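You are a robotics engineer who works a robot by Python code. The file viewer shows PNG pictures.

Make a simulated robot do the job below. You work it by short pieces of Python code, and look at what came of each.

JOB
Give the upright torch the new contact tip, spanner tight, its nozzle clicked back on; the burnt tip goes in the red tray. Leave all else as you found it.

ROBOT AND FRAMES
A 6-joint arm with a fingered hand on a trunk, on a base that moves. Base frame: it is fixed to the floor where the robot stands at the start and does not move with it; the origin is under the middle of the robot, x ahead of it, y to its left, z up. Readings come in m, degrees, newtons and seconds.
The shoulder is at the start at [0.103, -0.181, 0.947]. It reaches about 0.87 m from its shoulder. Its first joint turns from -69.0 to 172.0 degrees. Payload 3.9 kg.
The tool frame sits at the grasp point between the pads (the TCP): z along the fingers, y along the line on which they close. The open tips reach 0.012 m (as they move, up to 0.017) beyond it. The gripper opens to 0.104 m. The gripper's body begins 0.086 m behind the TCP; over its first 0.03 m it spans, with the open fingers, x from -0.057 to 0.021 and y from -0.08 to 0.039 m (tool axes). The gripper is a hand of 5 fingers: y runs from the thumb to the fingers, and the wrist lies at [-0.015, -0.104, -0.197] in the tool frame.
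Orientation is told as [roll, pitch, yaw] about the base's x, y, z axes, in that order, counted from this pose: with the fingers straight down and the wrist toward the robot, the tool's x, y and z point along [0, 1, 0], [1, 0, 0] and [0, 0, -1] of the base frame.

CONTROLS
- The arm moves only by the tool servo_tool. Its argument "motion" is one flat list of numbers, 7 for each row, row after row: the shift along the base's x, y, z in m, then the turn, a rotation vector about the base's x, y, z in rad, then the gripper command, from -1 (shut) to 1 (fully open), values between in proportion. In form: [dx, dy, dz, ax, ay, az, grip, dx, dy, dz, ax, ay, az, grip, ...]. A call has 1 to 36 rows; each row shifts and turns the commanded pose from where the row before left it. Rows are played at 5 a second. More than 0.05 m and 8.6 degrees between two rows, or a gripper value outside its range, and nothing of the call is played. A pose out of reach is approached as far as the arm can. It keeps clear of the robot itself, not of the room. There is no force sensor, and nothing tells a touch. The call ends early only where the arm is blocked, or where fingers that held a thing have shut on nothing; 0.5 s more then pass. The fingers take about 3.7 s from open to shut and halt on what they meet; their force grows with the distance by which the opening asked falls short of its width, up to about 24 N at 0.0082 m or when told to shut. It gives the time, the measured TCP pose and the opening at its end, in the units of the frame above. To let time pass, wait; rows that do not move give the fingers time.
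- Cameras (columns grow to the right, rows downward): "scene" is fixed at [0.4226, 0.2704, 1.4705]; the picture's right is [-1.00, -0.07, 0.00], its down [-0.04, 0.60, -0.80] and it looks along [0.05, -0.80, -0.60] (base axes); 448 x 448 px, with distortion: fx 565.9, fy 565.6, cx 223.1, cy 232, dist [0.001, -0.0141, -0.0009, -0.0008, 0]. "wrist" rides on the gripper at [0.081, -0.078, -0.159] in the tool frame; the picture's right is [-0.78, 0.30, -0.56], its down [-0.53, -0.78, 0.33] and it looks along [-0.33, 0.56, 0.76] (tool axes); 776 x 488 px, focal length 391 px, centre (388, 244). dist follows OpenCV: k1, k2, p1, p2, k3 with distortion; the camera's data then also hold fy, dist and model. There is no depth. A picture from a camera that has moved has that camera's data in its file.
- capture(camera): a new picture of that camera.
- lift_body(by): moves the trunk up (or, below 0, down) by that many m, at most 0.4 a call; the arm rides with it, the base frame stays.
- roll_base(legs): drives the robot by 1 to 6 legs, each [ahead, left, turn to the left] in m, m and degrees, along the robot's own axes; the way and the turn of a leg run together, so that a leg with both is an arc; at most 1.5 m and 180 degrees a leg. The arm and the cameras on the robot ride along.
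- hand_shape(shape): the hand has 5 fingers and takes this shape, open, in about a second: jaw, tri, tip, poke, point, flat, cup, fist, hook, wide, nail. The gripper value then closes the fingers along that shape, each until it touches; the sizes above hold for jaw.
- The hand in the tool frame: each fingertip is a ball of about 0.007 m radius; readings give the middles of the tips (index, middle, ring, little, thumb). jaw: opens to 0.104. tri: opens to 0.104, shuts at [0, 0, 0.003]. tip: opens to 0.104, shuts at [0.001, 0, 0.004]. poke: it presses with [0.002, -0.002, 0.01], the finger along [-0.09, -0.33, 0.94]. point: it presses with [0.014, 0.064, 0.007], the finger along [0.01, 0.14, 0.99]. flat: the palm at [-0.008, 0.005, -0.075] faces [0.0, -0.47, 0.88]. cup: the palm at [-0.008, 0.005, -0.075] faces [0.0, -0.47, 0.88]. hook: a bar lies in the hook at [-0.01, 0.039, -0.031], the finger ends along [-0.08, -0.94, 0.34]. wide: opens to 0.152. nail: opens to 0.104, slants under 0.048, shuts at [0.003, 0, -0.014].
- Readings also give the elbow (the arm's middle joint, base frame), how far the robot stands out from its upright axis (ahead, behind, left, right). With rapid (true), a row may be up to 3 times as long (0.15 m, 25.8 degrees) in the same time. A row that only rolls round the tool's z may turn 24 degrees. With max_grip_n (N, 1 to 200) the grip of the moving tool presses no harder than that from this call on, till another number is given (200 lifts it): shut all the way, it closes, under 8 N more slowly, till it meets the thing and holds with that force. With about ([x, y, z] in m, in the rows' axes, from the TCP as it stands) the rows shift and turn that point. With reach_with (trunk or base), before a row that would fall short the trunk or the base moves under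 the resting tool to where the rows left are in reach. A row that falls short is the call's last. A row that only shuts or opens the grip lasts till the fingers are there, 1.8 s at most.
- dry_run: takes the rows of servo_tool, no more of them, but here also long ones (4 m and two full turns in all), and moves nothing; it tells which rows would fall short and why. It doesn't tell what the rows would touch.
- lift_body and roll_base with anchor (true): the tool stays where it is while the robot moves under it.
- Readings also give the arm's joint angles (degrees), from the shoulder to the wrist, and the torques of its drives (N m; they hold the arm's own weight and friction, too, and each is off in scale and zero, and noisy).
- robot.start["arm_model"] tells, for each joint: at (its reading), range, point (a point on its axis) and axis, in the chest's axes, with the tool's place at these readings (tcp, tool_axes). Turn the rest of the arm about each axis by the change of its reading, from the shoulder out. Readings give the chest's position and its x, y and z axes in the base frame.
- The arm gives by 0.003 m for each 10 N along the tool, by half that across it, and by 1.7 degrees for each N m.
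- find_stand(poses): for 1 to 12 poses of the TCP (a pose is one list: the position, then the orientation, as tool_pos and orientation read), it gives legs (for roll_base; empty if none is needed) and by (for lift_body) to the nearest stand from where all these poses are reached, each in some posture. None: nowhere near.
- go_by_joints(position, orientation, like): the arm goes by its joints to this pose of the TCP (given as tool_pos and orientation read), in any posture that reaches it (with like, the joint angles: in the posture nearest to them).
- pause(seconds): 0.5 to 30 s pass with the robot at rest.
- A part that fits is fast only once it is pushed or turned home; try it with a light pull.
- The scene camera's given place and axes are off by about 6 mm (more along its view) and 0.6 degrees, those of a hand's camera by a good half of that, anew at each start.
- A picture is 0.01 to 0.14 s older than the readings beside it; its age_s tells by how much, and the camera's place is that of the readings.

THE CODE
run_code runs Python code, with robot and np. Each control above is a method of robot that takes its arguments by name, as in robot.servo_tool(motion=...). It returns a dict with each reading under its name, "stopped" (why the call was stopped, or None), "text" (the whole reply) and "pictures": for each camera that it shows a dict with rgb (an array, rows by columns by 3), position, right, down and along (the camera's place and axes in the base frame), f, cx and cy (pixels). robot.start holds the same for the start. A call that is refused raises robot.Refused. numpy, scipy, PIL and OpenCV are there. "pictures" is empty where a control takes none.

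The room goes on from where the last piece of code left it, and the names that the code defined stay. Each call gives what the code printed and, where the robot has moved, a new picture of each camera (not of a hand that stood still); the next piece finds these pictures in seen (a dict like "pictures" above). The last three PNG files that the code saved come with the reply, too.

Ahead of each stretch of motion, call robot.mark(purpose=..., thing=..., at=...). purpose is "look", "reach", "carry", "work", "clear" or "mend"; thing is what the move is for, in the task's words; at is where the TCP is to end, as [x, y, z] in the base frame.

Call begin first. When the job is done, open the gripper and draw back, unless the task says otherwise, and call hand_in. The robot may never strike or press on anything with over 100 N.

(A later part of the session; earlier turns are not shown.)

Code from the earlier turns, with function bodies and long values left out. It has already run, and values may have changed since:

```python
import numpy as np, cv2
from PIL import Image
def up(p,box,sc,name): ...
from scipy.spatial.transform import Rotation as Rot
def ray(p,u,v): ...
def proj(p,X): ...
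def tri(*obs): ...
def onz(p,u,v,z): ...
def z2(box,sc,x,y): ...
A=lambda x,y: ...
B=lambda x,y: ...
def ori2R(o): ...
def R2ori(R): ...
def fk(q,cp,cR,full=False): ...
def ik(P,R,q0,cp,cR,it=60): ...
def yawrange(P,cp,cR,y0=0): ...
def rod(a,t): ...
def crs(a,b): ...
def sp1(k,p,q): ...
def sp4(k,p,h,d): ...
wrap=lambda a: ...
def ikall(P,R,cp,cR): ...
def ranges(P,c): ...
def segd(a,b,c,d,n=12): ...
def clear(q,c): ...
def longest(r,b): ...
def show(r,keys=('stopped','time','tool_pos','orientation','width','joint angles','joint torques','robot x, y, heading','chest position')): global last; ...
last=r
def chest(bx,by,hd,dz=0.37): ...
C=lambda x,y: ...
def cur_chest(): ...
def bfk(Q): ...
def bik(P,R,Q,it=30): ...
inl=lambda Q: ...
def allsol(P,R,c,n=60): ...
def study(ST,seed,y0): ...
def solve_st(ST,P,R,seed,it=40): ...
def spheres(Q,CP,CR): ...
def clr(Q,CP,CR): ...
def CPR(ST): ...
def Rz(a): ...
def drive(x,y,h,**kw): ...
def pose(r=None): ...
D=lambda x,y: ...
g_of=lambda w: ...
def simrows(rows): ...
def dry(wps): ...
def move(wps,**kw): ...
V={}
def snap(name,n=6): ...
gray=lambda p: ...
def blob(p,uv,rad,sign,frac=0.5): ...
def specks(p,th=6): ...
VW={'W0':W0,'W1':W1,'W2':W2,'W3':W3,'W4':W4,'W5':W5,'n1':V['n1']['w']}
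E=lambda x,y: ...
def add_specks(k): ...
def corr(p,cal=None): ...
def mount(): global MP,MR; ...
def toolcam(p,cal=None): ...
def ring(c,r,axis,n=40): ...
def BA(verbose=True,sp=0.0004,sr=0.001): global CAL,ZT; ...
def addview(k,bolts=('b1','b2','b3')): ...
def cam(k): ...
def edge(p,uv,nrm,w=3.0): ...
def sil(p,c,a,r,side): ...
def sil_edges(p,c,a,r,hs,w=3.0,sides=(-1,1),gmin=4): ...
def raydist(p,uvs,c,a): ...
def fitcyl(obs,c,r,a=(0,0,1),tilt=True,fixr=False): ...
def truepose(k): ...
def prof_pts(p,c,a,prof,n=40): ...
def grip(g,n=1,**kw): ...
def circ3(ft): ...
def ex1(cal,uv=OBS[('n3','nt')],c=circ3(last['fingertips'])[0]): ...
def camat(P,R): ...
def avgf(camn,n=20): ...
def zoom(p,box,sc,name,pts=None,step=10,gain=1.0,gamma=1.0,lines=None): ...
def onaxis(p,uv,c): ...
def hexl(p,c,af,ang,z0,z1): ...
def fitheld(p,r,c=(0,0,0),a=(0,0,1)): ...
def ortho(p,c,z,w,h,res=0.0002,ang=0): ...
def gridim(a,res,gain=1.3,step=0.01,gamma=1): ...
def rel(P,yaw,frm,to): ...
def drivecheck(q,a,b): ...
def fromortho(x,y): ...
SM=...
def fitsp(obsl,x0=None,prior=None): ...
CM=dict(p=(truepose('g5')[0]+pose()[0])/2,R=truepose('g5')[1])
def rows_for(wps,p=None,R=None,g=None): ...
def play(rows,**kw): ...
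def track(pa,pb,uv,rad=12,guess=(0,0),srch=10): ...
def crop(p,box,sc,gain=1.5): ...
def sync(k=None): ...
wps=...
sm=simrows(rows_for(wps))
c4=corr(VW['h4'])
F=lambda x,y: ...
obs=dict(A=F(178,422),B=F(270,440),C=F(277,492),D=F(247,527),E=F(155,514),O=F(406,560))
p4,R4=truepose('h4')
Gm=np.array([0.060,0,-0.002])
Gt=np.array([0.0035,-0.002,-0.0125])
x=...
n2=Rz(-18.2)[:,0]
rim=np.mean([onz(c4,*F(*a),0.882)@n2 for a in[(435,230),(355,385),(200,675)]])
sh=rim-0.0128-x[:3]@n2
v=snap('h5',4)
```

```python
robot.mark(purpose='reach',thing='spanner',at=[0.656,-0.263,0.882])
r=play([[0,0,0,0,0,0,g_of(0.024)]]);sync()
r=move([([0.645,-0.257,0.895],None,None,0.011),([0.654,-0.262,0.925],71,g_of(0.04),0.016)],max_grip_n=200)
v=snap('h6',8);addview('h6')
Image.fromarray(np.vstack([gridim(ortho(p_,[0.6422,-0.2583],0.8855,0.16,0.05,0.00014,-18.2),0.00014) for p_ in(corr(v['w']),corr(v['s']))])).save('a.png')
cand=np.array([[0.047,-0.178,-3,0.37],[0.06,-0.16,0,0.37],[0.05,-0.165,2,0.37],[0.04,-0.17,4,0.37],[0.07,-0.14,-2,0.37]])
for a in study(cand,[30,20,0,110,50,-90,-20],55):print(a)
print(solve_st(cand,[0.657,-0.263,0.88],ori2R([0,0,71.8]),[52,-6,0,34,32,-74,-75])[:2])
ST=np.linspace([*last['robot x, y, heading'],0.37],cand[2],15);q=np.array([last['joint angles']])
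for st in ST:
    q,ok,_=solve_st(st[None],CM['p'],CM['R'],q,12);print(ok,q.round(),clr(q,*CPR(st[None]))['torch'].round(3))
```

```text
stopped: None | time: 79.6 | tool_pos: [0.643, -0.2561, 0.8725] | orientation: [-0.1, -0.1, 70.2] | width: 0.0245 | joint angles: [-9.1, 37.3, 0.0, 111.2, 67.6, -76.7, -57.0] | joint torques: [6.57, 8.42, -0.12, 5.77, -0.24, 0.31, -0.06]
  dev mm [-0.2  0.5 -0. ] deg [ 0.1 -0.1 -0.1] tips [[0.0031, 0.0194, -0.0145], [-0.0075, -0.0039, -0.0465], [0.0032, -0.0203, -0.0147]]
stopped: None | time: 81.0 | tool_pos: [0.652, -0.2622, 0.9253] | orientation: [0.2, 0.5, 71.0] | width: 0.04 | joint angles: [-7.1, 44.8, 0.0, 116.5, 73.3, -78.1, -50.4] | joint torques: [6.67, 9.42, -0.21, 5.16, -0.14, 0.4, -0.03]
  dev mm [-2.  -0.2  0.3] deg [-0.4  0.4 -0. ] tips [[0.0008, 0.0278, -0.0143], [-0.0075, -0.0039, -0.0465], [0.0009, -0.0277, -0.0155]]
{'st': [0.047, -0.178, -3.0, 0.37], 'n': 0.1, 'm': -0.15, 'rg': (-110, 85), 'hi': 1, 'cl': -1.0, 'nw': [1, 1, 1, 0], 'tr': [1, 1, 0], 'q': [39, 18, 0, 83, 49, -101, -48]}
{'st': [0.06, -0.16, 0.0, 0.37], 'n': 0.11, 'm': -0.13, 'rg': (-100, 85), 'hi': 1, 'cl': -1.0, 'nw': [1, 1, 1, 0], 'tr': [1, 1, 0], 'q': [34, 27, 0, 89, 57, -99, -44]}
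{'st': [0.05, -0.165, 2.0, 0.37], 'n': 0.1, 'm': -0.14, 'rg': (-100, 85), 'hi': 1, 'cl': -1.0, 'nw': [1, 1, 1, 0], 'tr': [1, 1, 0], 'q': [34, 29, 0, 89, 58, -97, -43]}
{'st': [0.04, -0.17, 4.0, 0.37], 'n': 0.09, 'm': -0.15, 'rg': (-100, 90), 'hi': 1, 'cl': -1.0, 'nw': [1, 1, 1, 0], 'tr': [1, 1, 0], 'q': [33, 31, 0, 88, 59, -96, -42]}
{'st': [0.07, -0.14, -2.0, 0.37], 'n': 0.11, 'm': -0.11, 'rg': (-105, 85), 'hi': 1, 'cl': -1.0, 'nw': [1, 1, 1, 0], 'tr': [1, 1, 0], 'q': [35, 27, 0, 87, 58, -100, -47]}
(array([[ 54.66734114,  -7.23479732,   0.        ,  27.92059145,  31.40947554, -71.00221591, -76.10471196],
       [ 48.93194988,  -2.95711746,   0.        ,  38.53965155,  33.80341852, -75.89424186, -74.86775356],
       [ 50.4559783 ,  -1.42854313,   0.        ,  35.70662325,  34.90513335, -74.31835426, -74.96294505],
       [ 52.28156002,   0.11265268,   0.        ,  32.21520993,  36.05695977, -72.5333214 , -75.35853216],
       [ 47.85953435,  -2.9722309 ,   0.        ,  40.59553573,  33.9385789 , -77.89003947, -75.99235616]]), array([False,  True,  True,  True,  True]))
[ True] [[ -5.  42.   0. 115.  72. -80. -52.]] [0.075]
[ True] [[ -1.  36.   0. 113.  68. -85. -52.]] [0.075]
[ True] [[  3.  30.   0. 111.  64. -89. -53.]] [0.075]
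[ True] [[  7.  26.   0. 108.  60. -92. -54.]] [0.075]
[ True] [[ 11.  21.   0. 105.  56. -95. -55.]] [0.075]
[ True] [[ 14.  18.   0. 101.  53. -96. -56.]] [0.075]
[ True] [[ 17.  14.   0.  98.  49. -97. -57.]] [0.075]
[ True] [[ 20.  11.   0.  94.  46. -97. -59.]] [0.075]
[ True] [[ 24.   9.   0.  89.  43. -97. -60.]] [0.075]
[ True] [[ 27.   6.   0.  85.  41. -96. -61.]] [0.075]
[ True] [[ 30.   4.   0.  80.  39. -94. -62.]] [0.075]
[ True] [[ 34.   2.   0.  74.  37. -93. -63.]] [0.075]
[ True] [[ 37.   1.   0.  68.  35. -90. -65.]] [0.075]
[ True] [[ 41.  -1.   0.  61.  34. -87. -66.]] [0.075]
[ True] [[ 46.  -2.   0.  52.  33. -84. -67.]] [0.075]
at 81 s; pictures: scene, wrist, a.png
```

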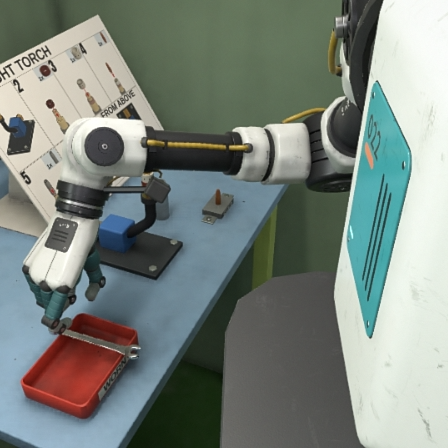

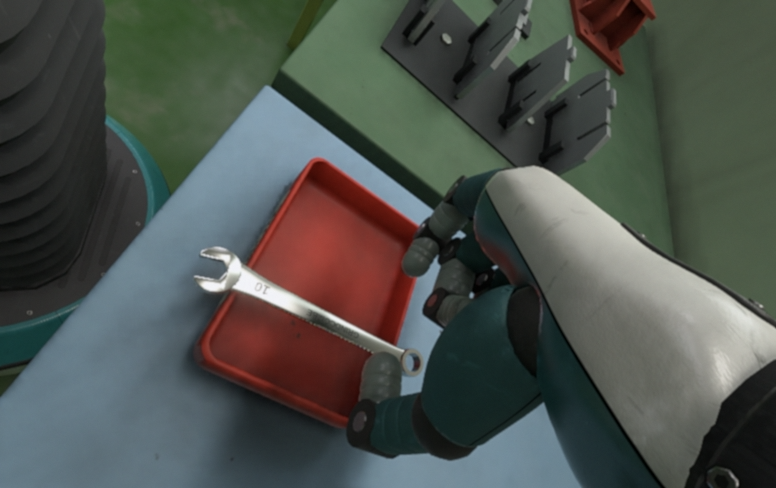

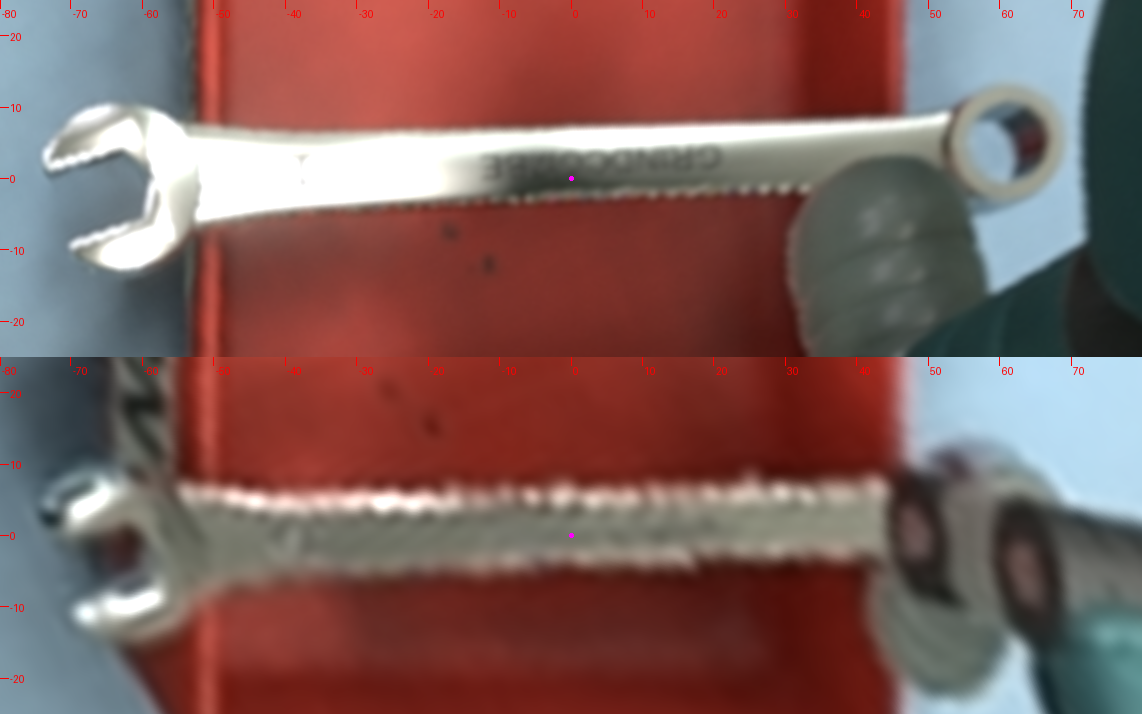

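```python
r=drive(0.062,-0.158,0.5,anchor=True)
if not r['stopped']:
    r=robot.hand_shape(shape='tri');show(r);GR=1.0
v=snap('h7',8);addview('h7');sync('h7');BA(False)
Image.fromarray(np.vstack([gridim(ortho(p_,[0.6422,-0.2583],0.8865,0.16,0.05,0.00014,-18.2),0.00014) for p_ in(cam('h7'),corr(v['s']))])).save('a.png')
```

```text
stopped: None | time: 87.3 | tool_pos: [0.6503, -0.2627, 0.9245] | orientation: [0.3, 0.1, 71.0] | width: 0.04 | joint angles: [42.4, -1.9, 0.0, 59.3, 32.7, -87.6, -66.4] | joint torques: [19.3, -0.91, -0.1, 7.27, -0.11, 0.29, 0.02] | robot x, y, heading: [0.0605, -0.1552, 0.5] | chest position: [0.035, -0.1575, 1.3485]
stopped: None | time: 88.2 | tool_pos: [0.6503, -0.2625, 0.9245] | orientation: [0.3, 0.1, 71.0] | width: 0.0948 | joint angles: [42.3, -1.9, 0.0, 59.4, 32.8, -87.7, -66.4] | joint torques: [18.92, -0.06, 0.04, 7.33, 0.03, 0.26, -0.03] | robot x, y, heading: [0.0606, -0.1551, 0.5] | chest position: [0.0354, -0.1572, 1.3485]
cal [ 0.0014 -0.0018  0.0032 -0.0017 -0.0021  0.0029 -0.0053 -0.0093  0.0074 -0.0021  0.0008 -0.0062] sd [0.0004 0.0004 0.0008 0.0007 0.0006 0.0009 0.0015 0.0015 0.001  0.0014 0.0016 0.0012 0.0008] ZT 0.8529 cost 90.4
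{'b1': [0.5892, -0.4336, 0.8672], 'b2': [0.5644, -0.5054, 0.8672], 'b3': [0.7173, -0.4778, 0.8678], 'nt': [0.5935, -0.4756, 1.0593]}
at 88 s; pictures: scene, wrist, a.png
```

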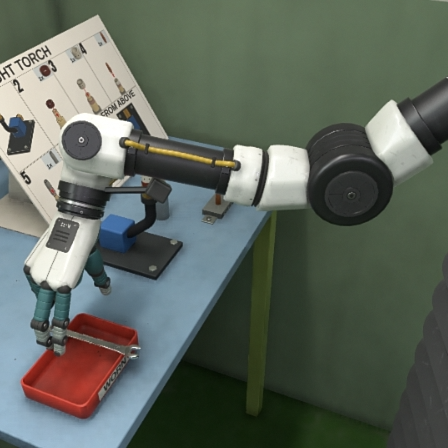

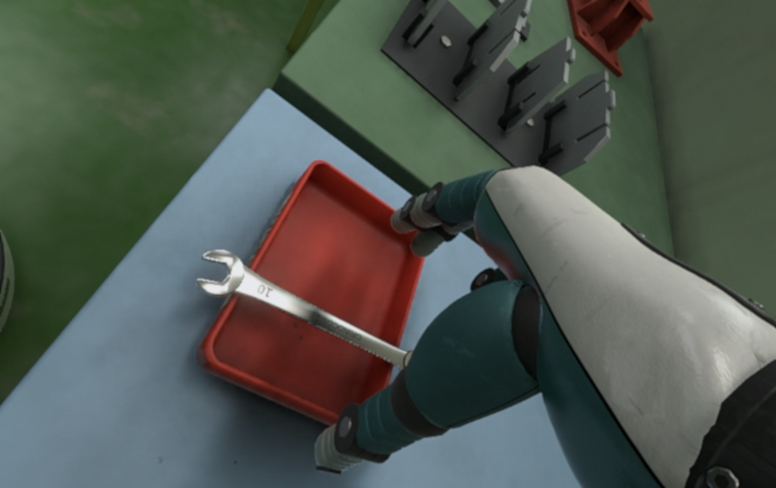

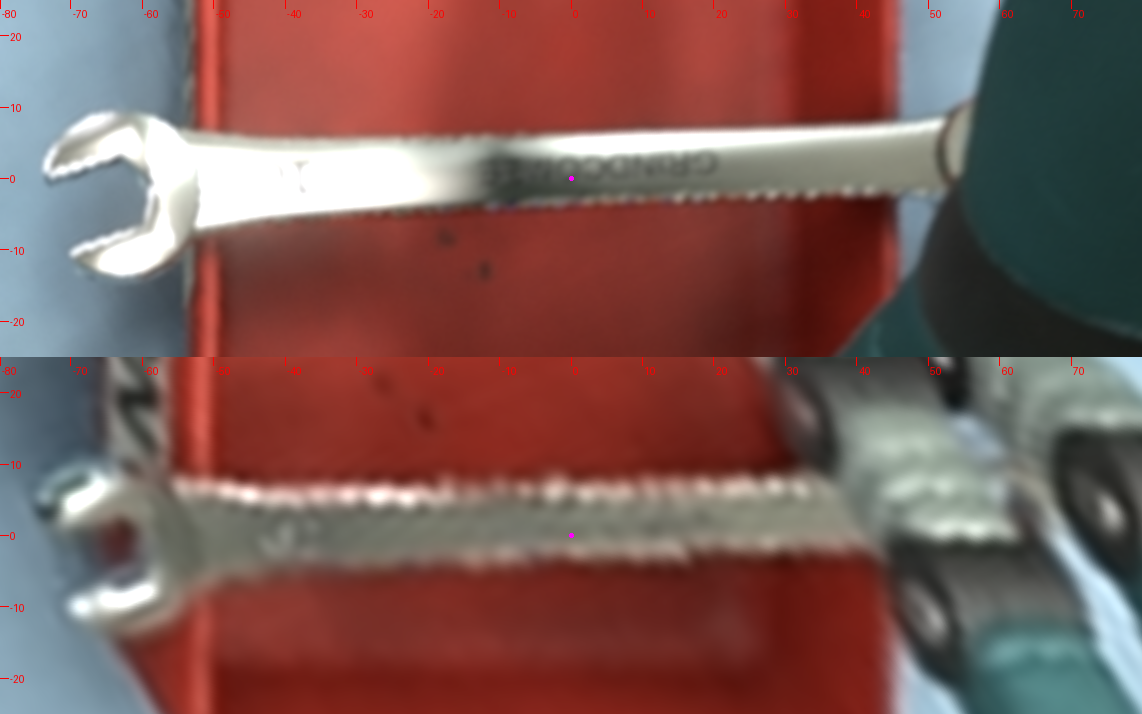

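```python
G=np.array([0.6422,-0.2583,0])+Rz(-18.2)@[0.013,0.0022,0]
wps=[(G+[0,0,0.90],74,g_of(0.03),0.002),(G+[0,0,0.8835],74,g_of(0.02),0.005)];dry(wps)
r=move(wps);v=snap('h8',8);addview('h8');print(truepose('h8')[0])
zoom(v['w'],(200,170,480,420),4,'b.png',step=20,gain=1.4)
zoom(v['s'],(40,300,150,380),9,'a.png',step=20,gain=1.3)
```

```text
{'n': 17, 'bad': [], 'q': [46.0, -2.0, 0.0, 45.0, 35.0, -80.0, -75.0], 'torch': 0.064, 'card': 0.217, 'block': 0.149, 'newtip': 0.312, 'noz': 0.225, 'wall': 0.343, 'table': 0.163}
every row is in reach
fingertips at the last pose, as now bent (base frame): [[0.663, -0.203, 0.88], [0.679, -0.209, 0.879], [0.677, -0.274, 0.94], [0.687, -0.278, 0.946], [0.638, -0.317, 0.882]]
stopped: None | time: 92.9 | tool_pos: [0.656, -0.2605, 0.8826] | orientation: [0.1, 0.2, 74.0] | width: 0.0205 | joint angles: [46.4, -1.7, 0.0, 44.6, 34.1, -80.2, -75.0] | joint torques: [19.18, -0.51, -0.17, 7.21, -0.06, 0.09, 0.0]
  dev mm [ 0.8 -0.2 -0.9] deg [-0.2  0.2 -0. ] tips [[0.0087, 0.0169, 0.0035], [-0.0093, 0.0166, 0.0039], [0.0008, -0.0178, 0.0027]]
[ 0.65551255 -0.26214838  0.88384435]
at 93 s; pictures: scene, wrist, b.png, a.png
```

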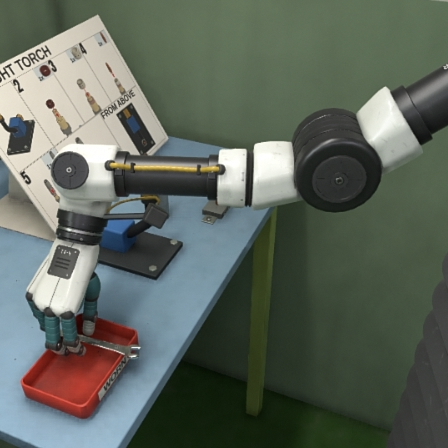

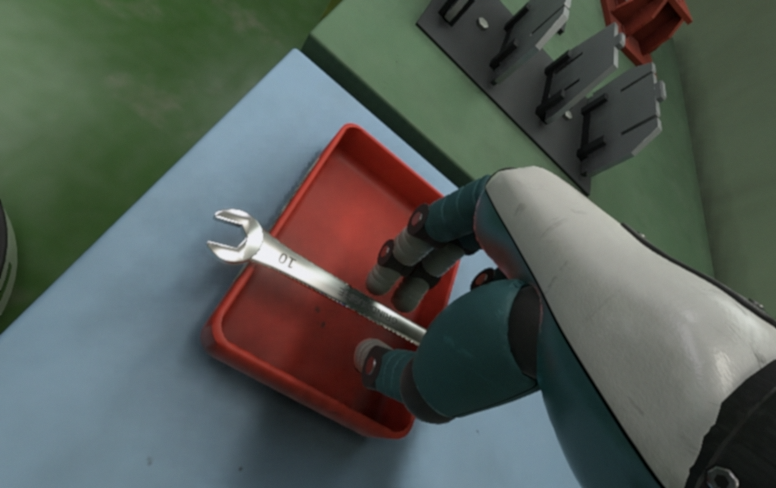

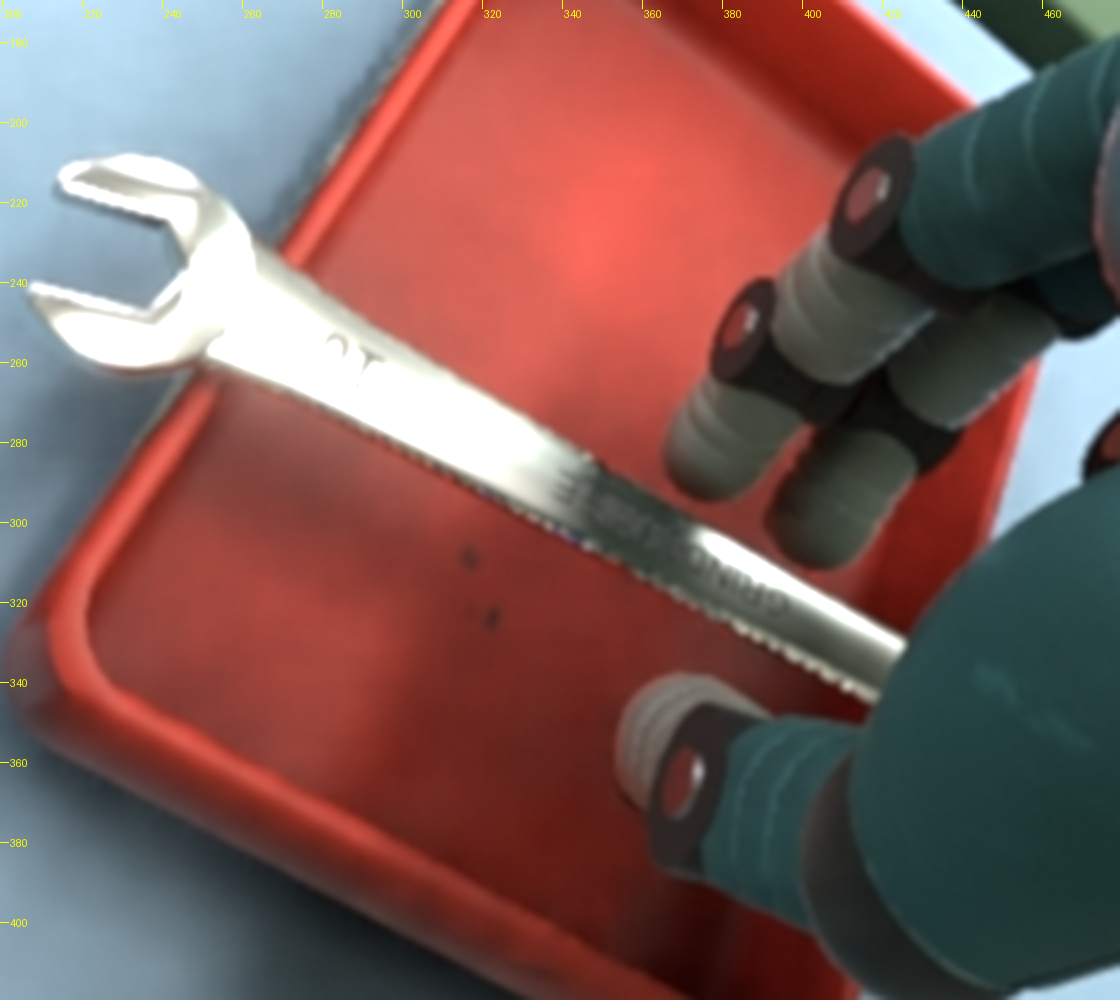

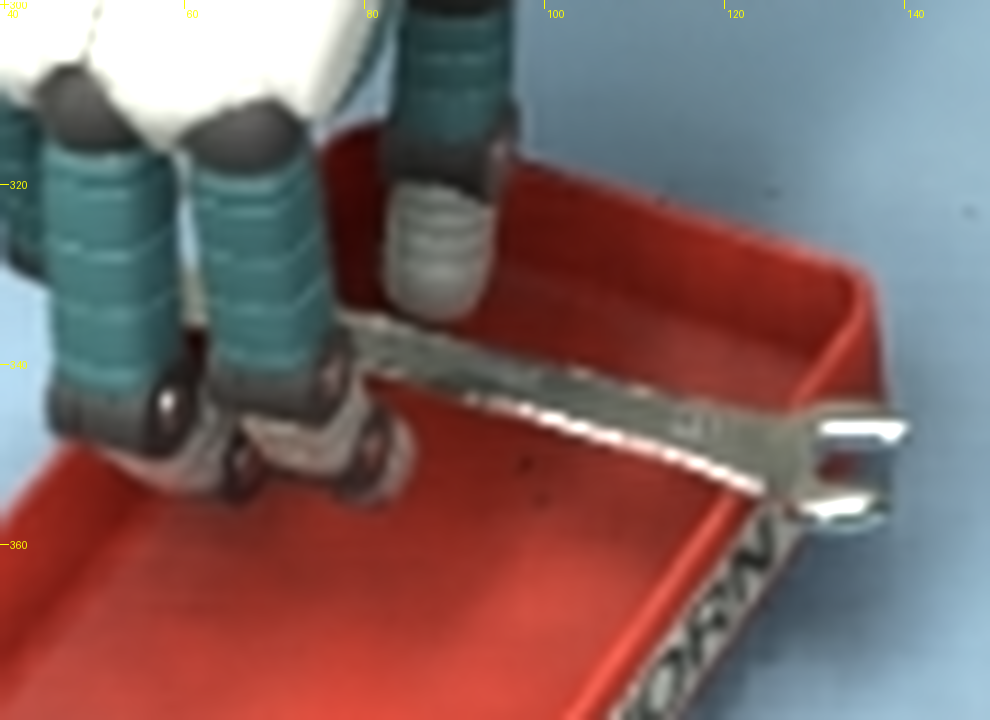

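```python
r=play([[0,0.0003,0.001,0,0,0,GR],[0,0,0,0,0,0,-1],[0,0,0,0,0,0,-1]],max_grip_n=200)
v=snap('h9',8);addview('h9');print(truepose('h9')[0])
zoom(v['w'],(200,170,480,420),4,'b.png',step=20,gain=1.2)
zoom(v['s'],(40,300,150,380),9,'a.png',step=20,gain=1.3)
```

```text
stopped: None | time: 94.8 | tool_pos: [0.6546, -0.2608, 0.8839] | orientation: [0.2, 0.2, 74.0] | width: 0.0022 | joint angles: [46.0, -1.8, 0.0, 45.6, 34.0, -80.7, -74.7] | joint torques: [19.86, -0.54, -0.22, 7.19, 0.01, 0.15, -0.02]
  dev mm [-0.6 -0.8 -0.6] deg [-0.1  0.2 -0. ] tips [[0.0078, 0.0065, 0.0035], [-0.0092, 0.0031, 0.0024], [0.0004, -0.006, 0.0021]]
[ 0.65484079 -0.26130093  0.88334841]
at 95 s; pictures: scene, wrist, b.png, a.png
```

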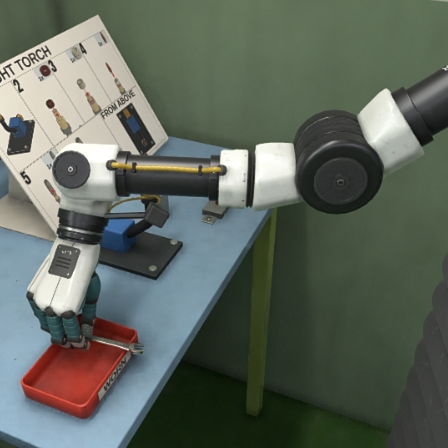

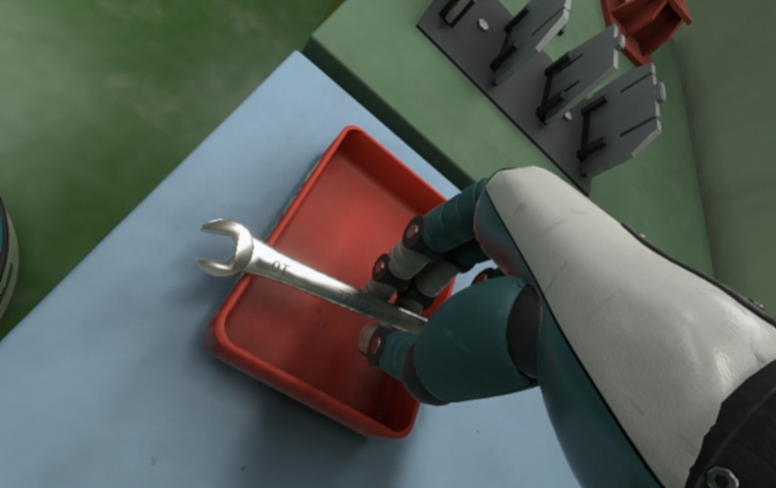

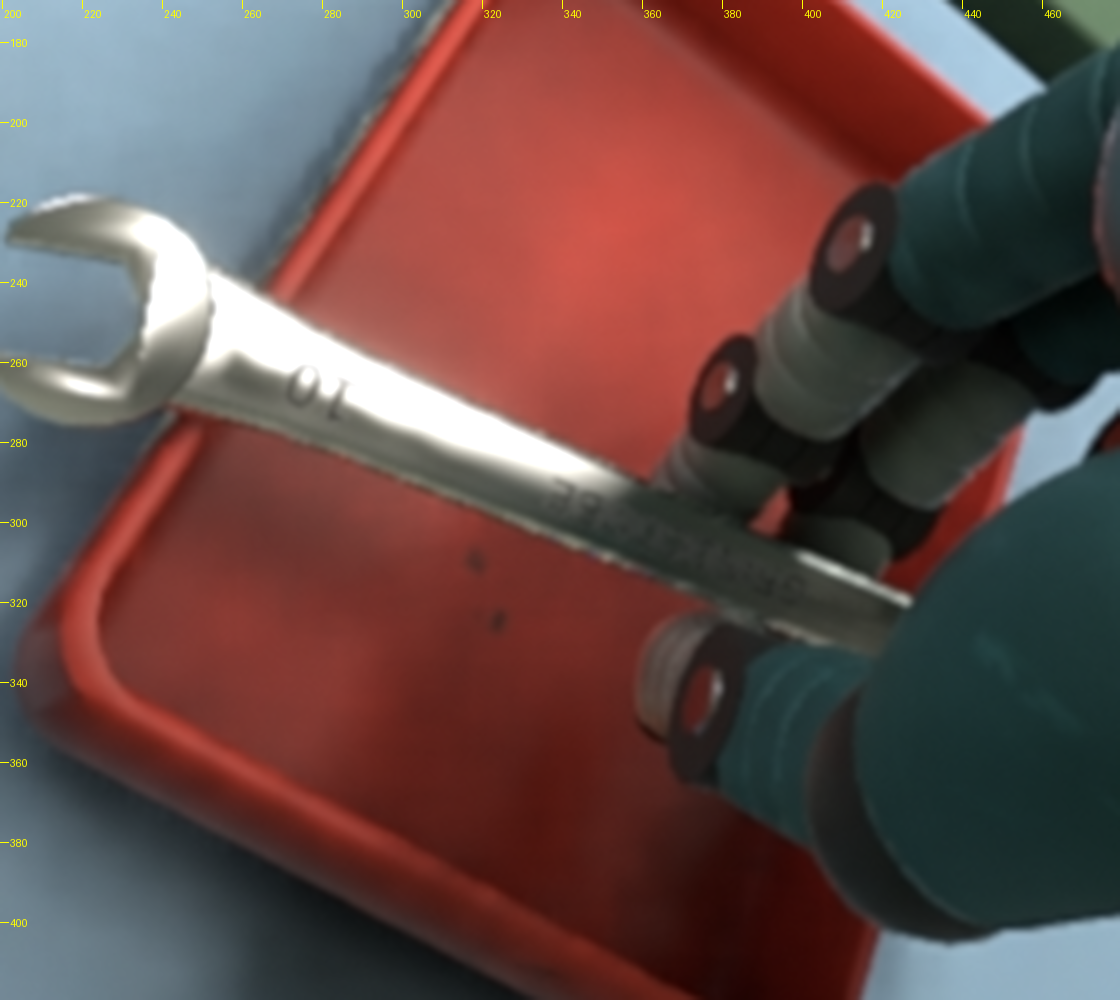

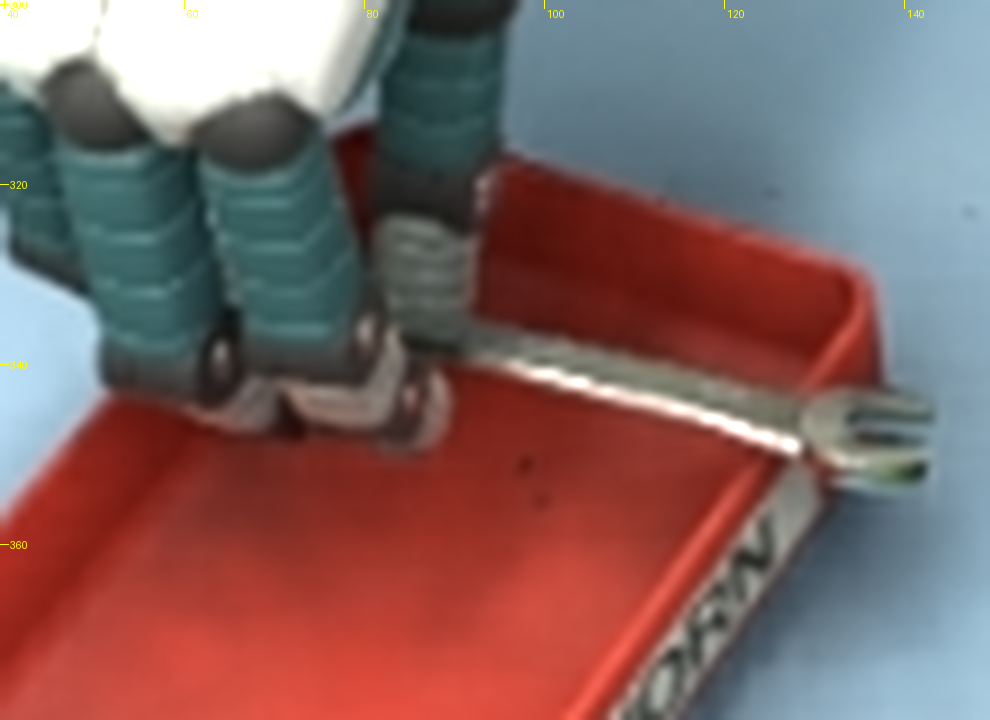

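```python
BA(False)
ims=[]
for k in('h8','g6','n1'):
    p,R=truepose(k);ft=np.array(V[k]['r']['fingertips'])[[0,1,4]]@R.T+p;row=[]
    for c_,hw,sc_ in[(cam(k),80,2.5),(corr(V[k]['s']),25,8)]:
        u,v_=proj(c_,ft.mean(0)).astype(int)
        zoom(c_,(u-hw,v_-hw,u+hw,v_+hw),sc_,'t.png',np.vstack([proj(c_,ring(f,rr,f-c_['position'],20)) for f,rr in zip(ft,(0.0062,0.0062,0.0073))]),gain=1.4,step=20);row.append(np.array(Image.open('t.png')))
    ims.append(np.vstack(row))
import os;os.remove('t.png')
Image.fromarray(np.hstack(ims)).save('a.png')
zoom(cam('h9'),(190,205,310,295),9,'b.png')
```

```text
cal [ 0.0014 -0.0019  0.0035 -0.0015 -0.0022  0.0028 -0.0055 -0.0093  0.0078 -0.0021  0.0008 -0.0063] sd [0.0004 0.0004 0.0008 0.0007 0.0006 0.0008 0.0014 0.0015 0.001  0.0014 0.0015 0.0011 0.0008] ZT 0.8529 cost 94.1
{'b1': [0.5894, -0.4335, 0.8672], 'b2': [0.5646, -0.5052, 0.8672], 'b3': [0.7173, -0.4776, 0.8679], 'nt': [0.5936, -0.4755, 1.0593]}
at 95 s; pictures: a.png, b.png
```

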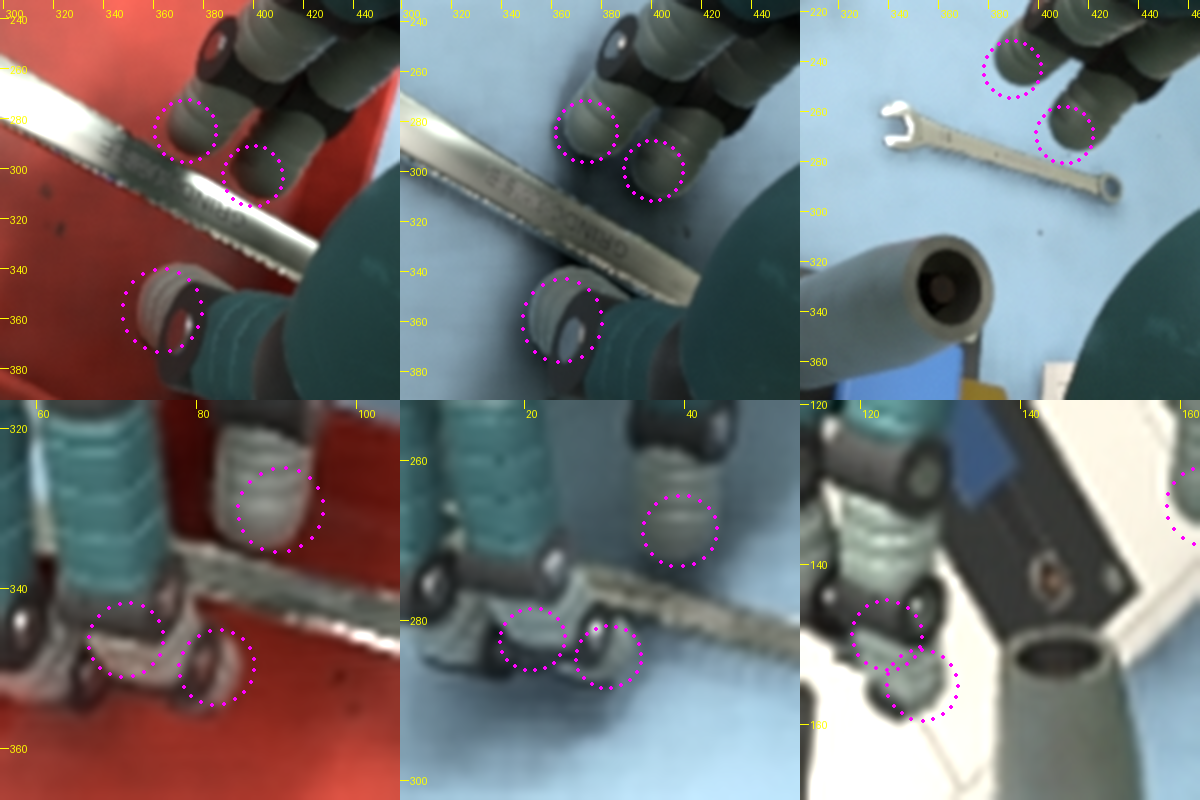

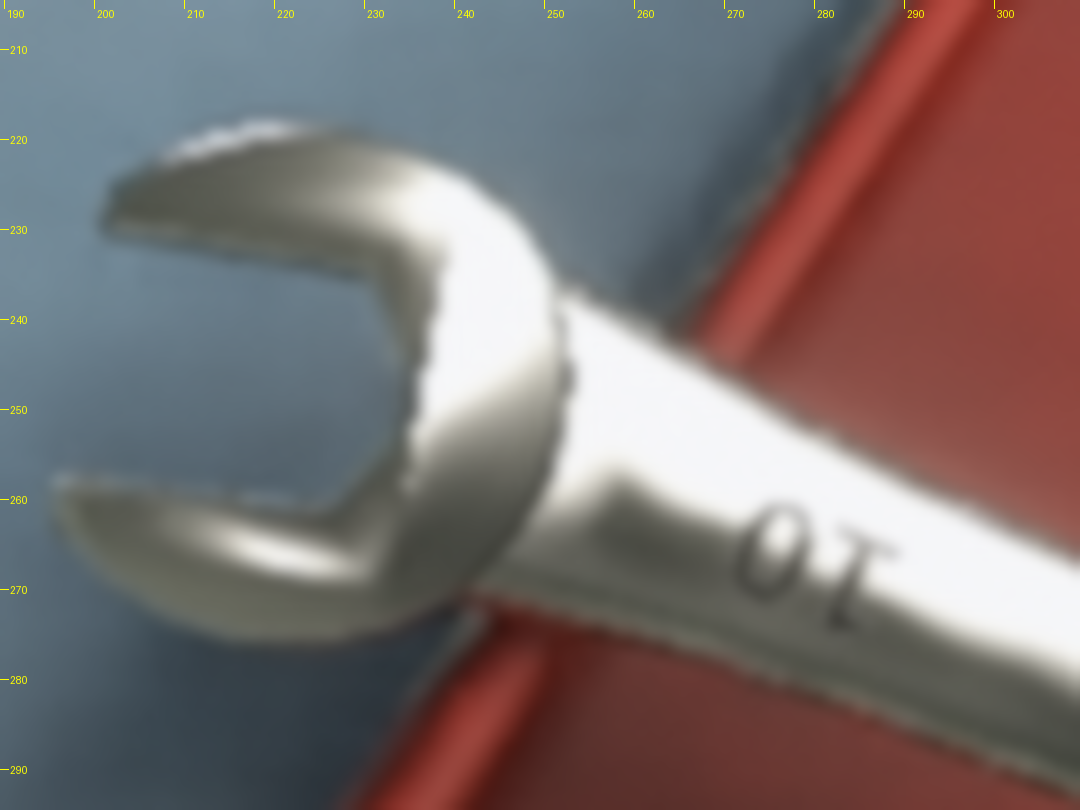

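```python
robot.mark(purpose='mend',thing='spanner',at=[0.655,-0.261,0.8875])
r=play([[0,0,0,0,0,0,g_of(0.022)],[0,0,0.0032,0,0,0,g_of(0.022)]])
v=snap('i1',8);addview('i1');BA(False);print(truepose('i1')[0],truepose('h9')[0],truepose('h8')[0],truepose('g7')[0],truepose('g8')[0])
Image.fromarray(np.vstack([gridim(ortho(p_,[0.6422,-0.2583],0.886,0.16,0.05,0.00014,-18.2),0.00014,1.1) for p_ in(cam('i1'),corr(v['s']))])).save('a.png')
Image.fromarray(np.vstack([crop(VW['p1'],(340,5,470,85),9,1.3),crop(VW['p2'],(310,65,440,125),9,1.3)])).save('b.png')
```

```text
stopped: None | time: 96.4 | tool_pos: [0.6551, -0.2609, 0.8875] | orientation: [0.1, 0.2, 74.0] | width: 0.0226 | joint angles: [45.9, -1.8, 0.0, 46.5, 34.0, -81.4, -74.3] | joint torques: [19.28, -0.87, -0.16, 7.41, -0.02, 0.16, 0.0]
  dev mm [-0.1 -0.9 -0.2] deg [-0.2  0.2 -0. ] tips [[0.0079, 0.017, 0.0042], [-0.0094, 0.0181, 0.0044], [0.0004, -0.0186, 0.0029]]
cal [ 0.0014 -0.0019  0.0035 -0.0015 -0.0022  0.0027 -0.0054 -0.0093  0.0077 -0.0021  0.0007 -0.0063] sd [0.0004 0.0004 0.0007 0.0007 0.0006 0.0008 0.0014 0.0015 0.001  0.0014 0.0015 0.0011 0.0008] ZT 0.8529 cost 94.6
{'b1': [0.5894, -0.4335, 0.8672], 'b2': [0.5646, -0.5053, 0.8672], 'b3': [0.7173, -0.4777, 0.8678], 'nt': [0.5936, -0.4755, 1.0593]}
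[ 0.65494941 -0.26135356  0.8881745 ] [ 0.65483903 -0.26120811  0.88332837] [ 0.65506704 -0.26116925  0.88355117] [ 0.78075124 -0.40851691  0.86137741] [ 0.78141441 -0.4072135   0.86091278]
at 96 s; pictures: scene, wrist, a.png, b.png
```

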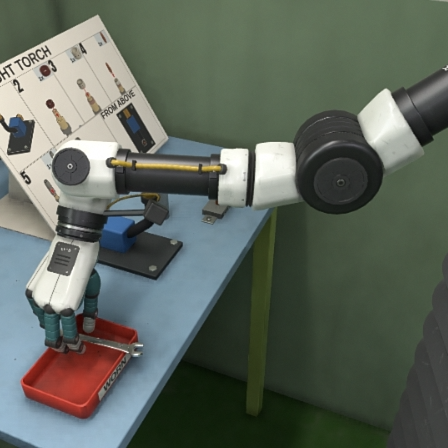

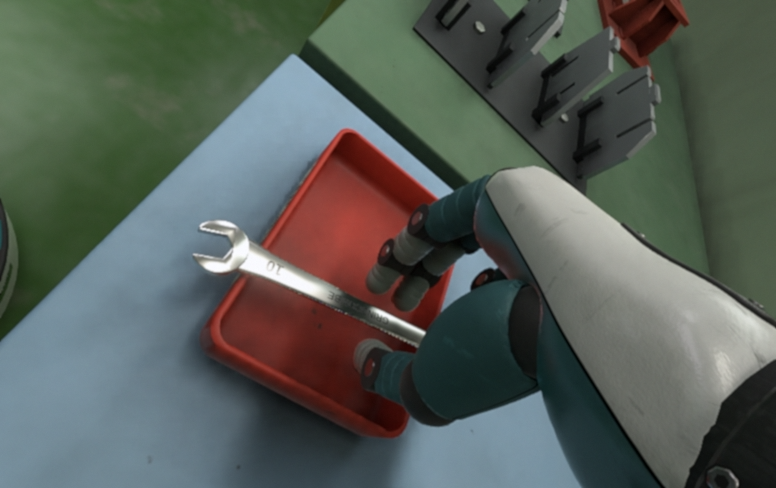

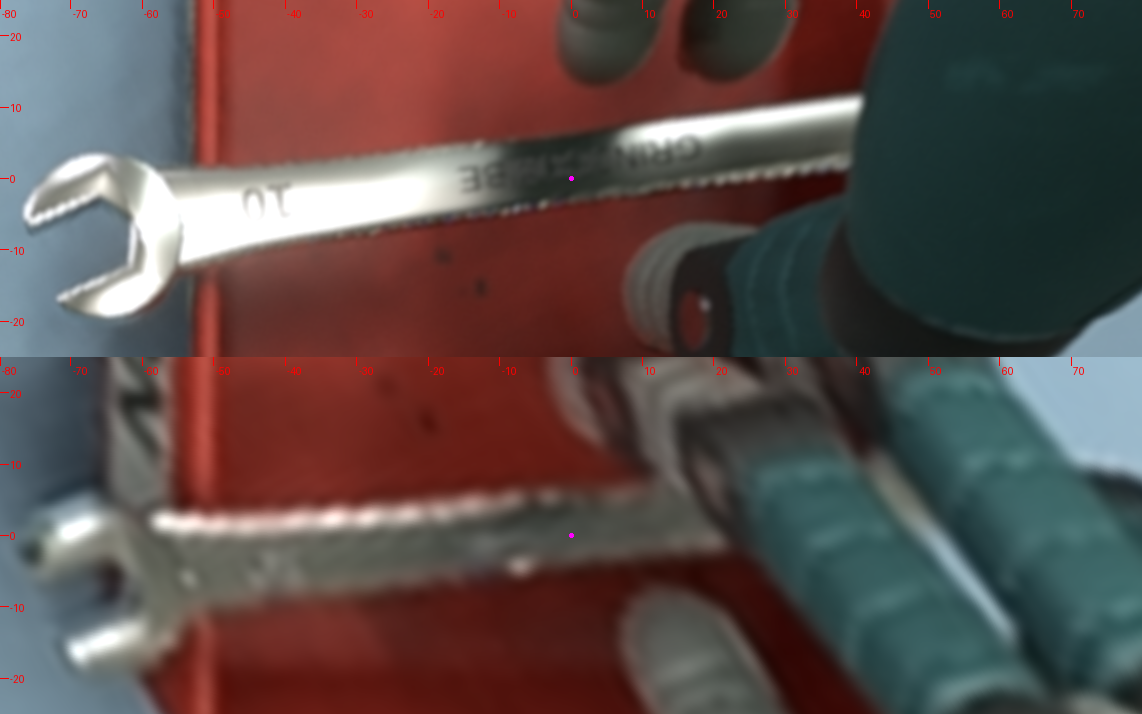

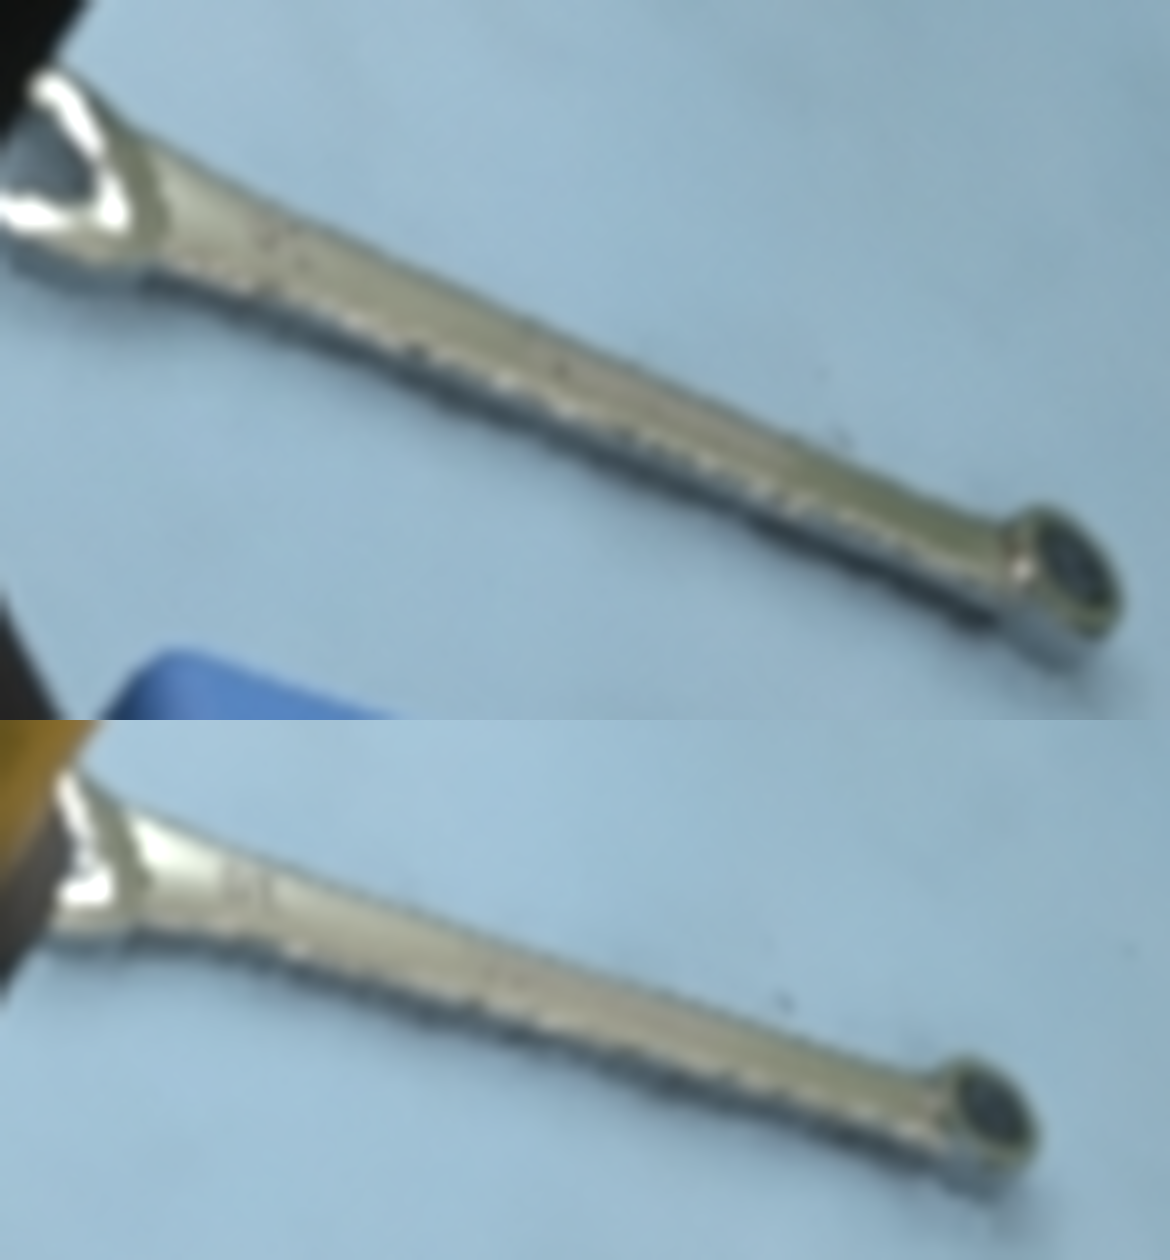

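```python
r=play(np.vstack([rows_for([(CM['p']+[0.0002,0.0008,0.0003],77.8)]),[[0,0,0,0,0,0,-1]]*2]),max_grip_n=7)
v=snap('i2',8);addview('i2')
zoom(v['w'],(180,170,480,420),3.6,'b.png',step=20,gain=1.2)
zoom(v['s'],(40,300,150,380),9,'a.png',step=20,gain=1.3)
```

```text
stopped: None | time: 98.3 | tool_pos: [0.6556, -0.2589, 0.8873] | orientation: [0.1, 0.1, 77.5] | width: 0.0044 | joint angles: [48.3, -1.7, 0.0, 42.1, 34.8, -81.9, -78.2] | joint torques: [20.08, -0.17, 0.0, 6.94, -0.01, 0.13, -0.05]
  dev mm [ 0.2  0.3 -0.7] deg [-0.1  0.1 -0.3] tips [[0.0079, 0.0081, 0.0043], [-0.008, 0.0089, 0.0047], [-0.0003, -0.013, 0.0031]]
at 98 s; pictures: scene, wrist, b.png, a.png
```

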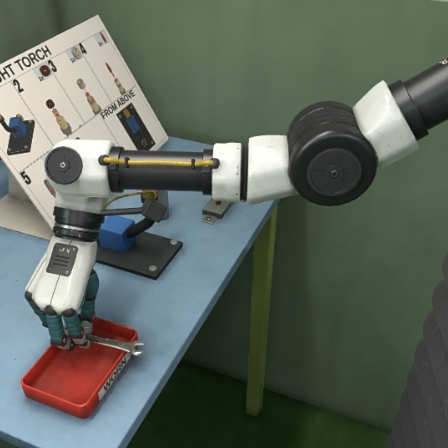

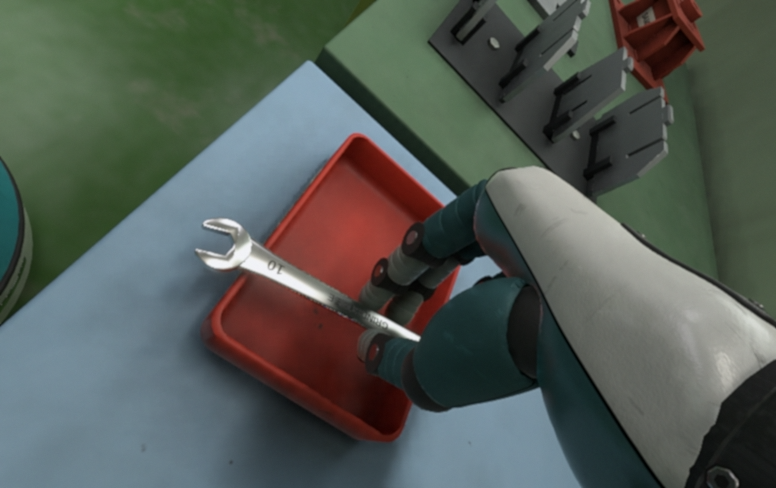

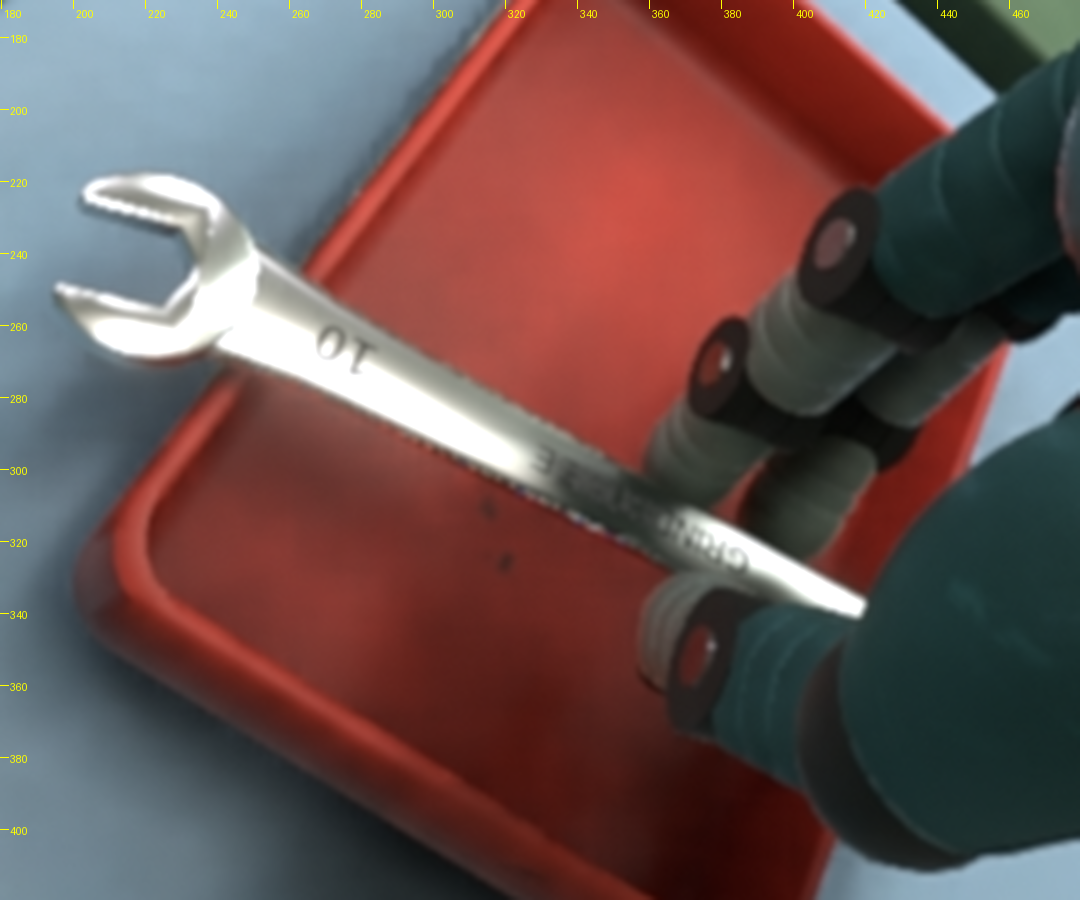

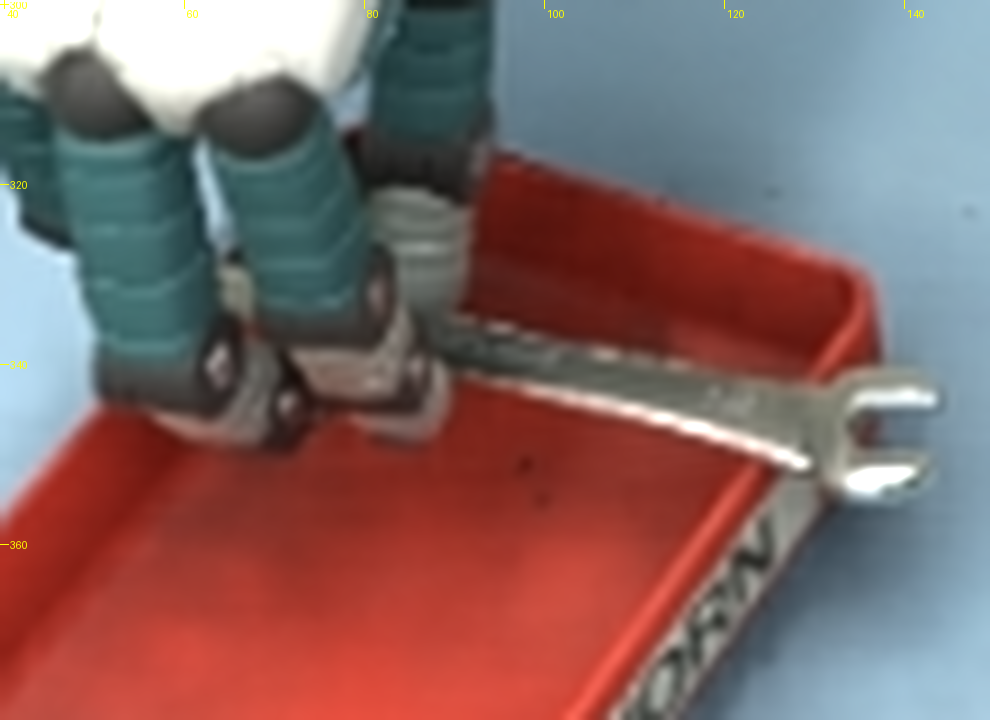

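```python
robot.mark(purpose='carry',thing='spanner',at=[0.62,-0.55,1.033])
r=play([[0,0,0.0015,0,0,0,-1]]*2,max_grip_n=13);v=snap('i3',4)
print(track(VW['i2'],v['w'],(274,266),10),track(VW['i2'],v['w'],(375,321),7))
if not r['stopped'] and np.linalg.norm(track(VW['i2'],v['w'],(274,266),10)[0])<5:
    r=play([[0,0,0.0015,0,0,0,-1]]*3,max_grip_n=20);v=snap('i4',8);addview('i4')
zoom(v['w'],(180,170,480,420),3.6,'b.png',step=20,gain=1.2)
zoom(v['s'],(40,300,150,380),9,'a.png',step=20,gain=1.3)
```

```text
stopped: None | time: 99.0 | tool_pos: [0.6547, -0.2591, 0.8902] | orientation: [0.1, 0.2, 77.5] | width: 0.0036 | joint angles: [48.2, -1.7, 0.0, 42.8, 34.7, -82.4, -77.8] | joint torques: [20.59, -0.71, -0.19, 7.47, 0.0, 0.06, 0.0]
  dev mm [-0.7  0.1 -0.8] deg [-0.2  0.1 -0.3] tips [[0.0094, 0.007, 0.0052], [-0.0083, 0.0092, 0.0042], [-0.0003, -0.013, 0.0031]]
(array([-3. ,  4.7]), 0.93) (array([9.2, 5. ]), 0.92)
at 99 s; pictures: scene, wrist, b.png, a.png
```

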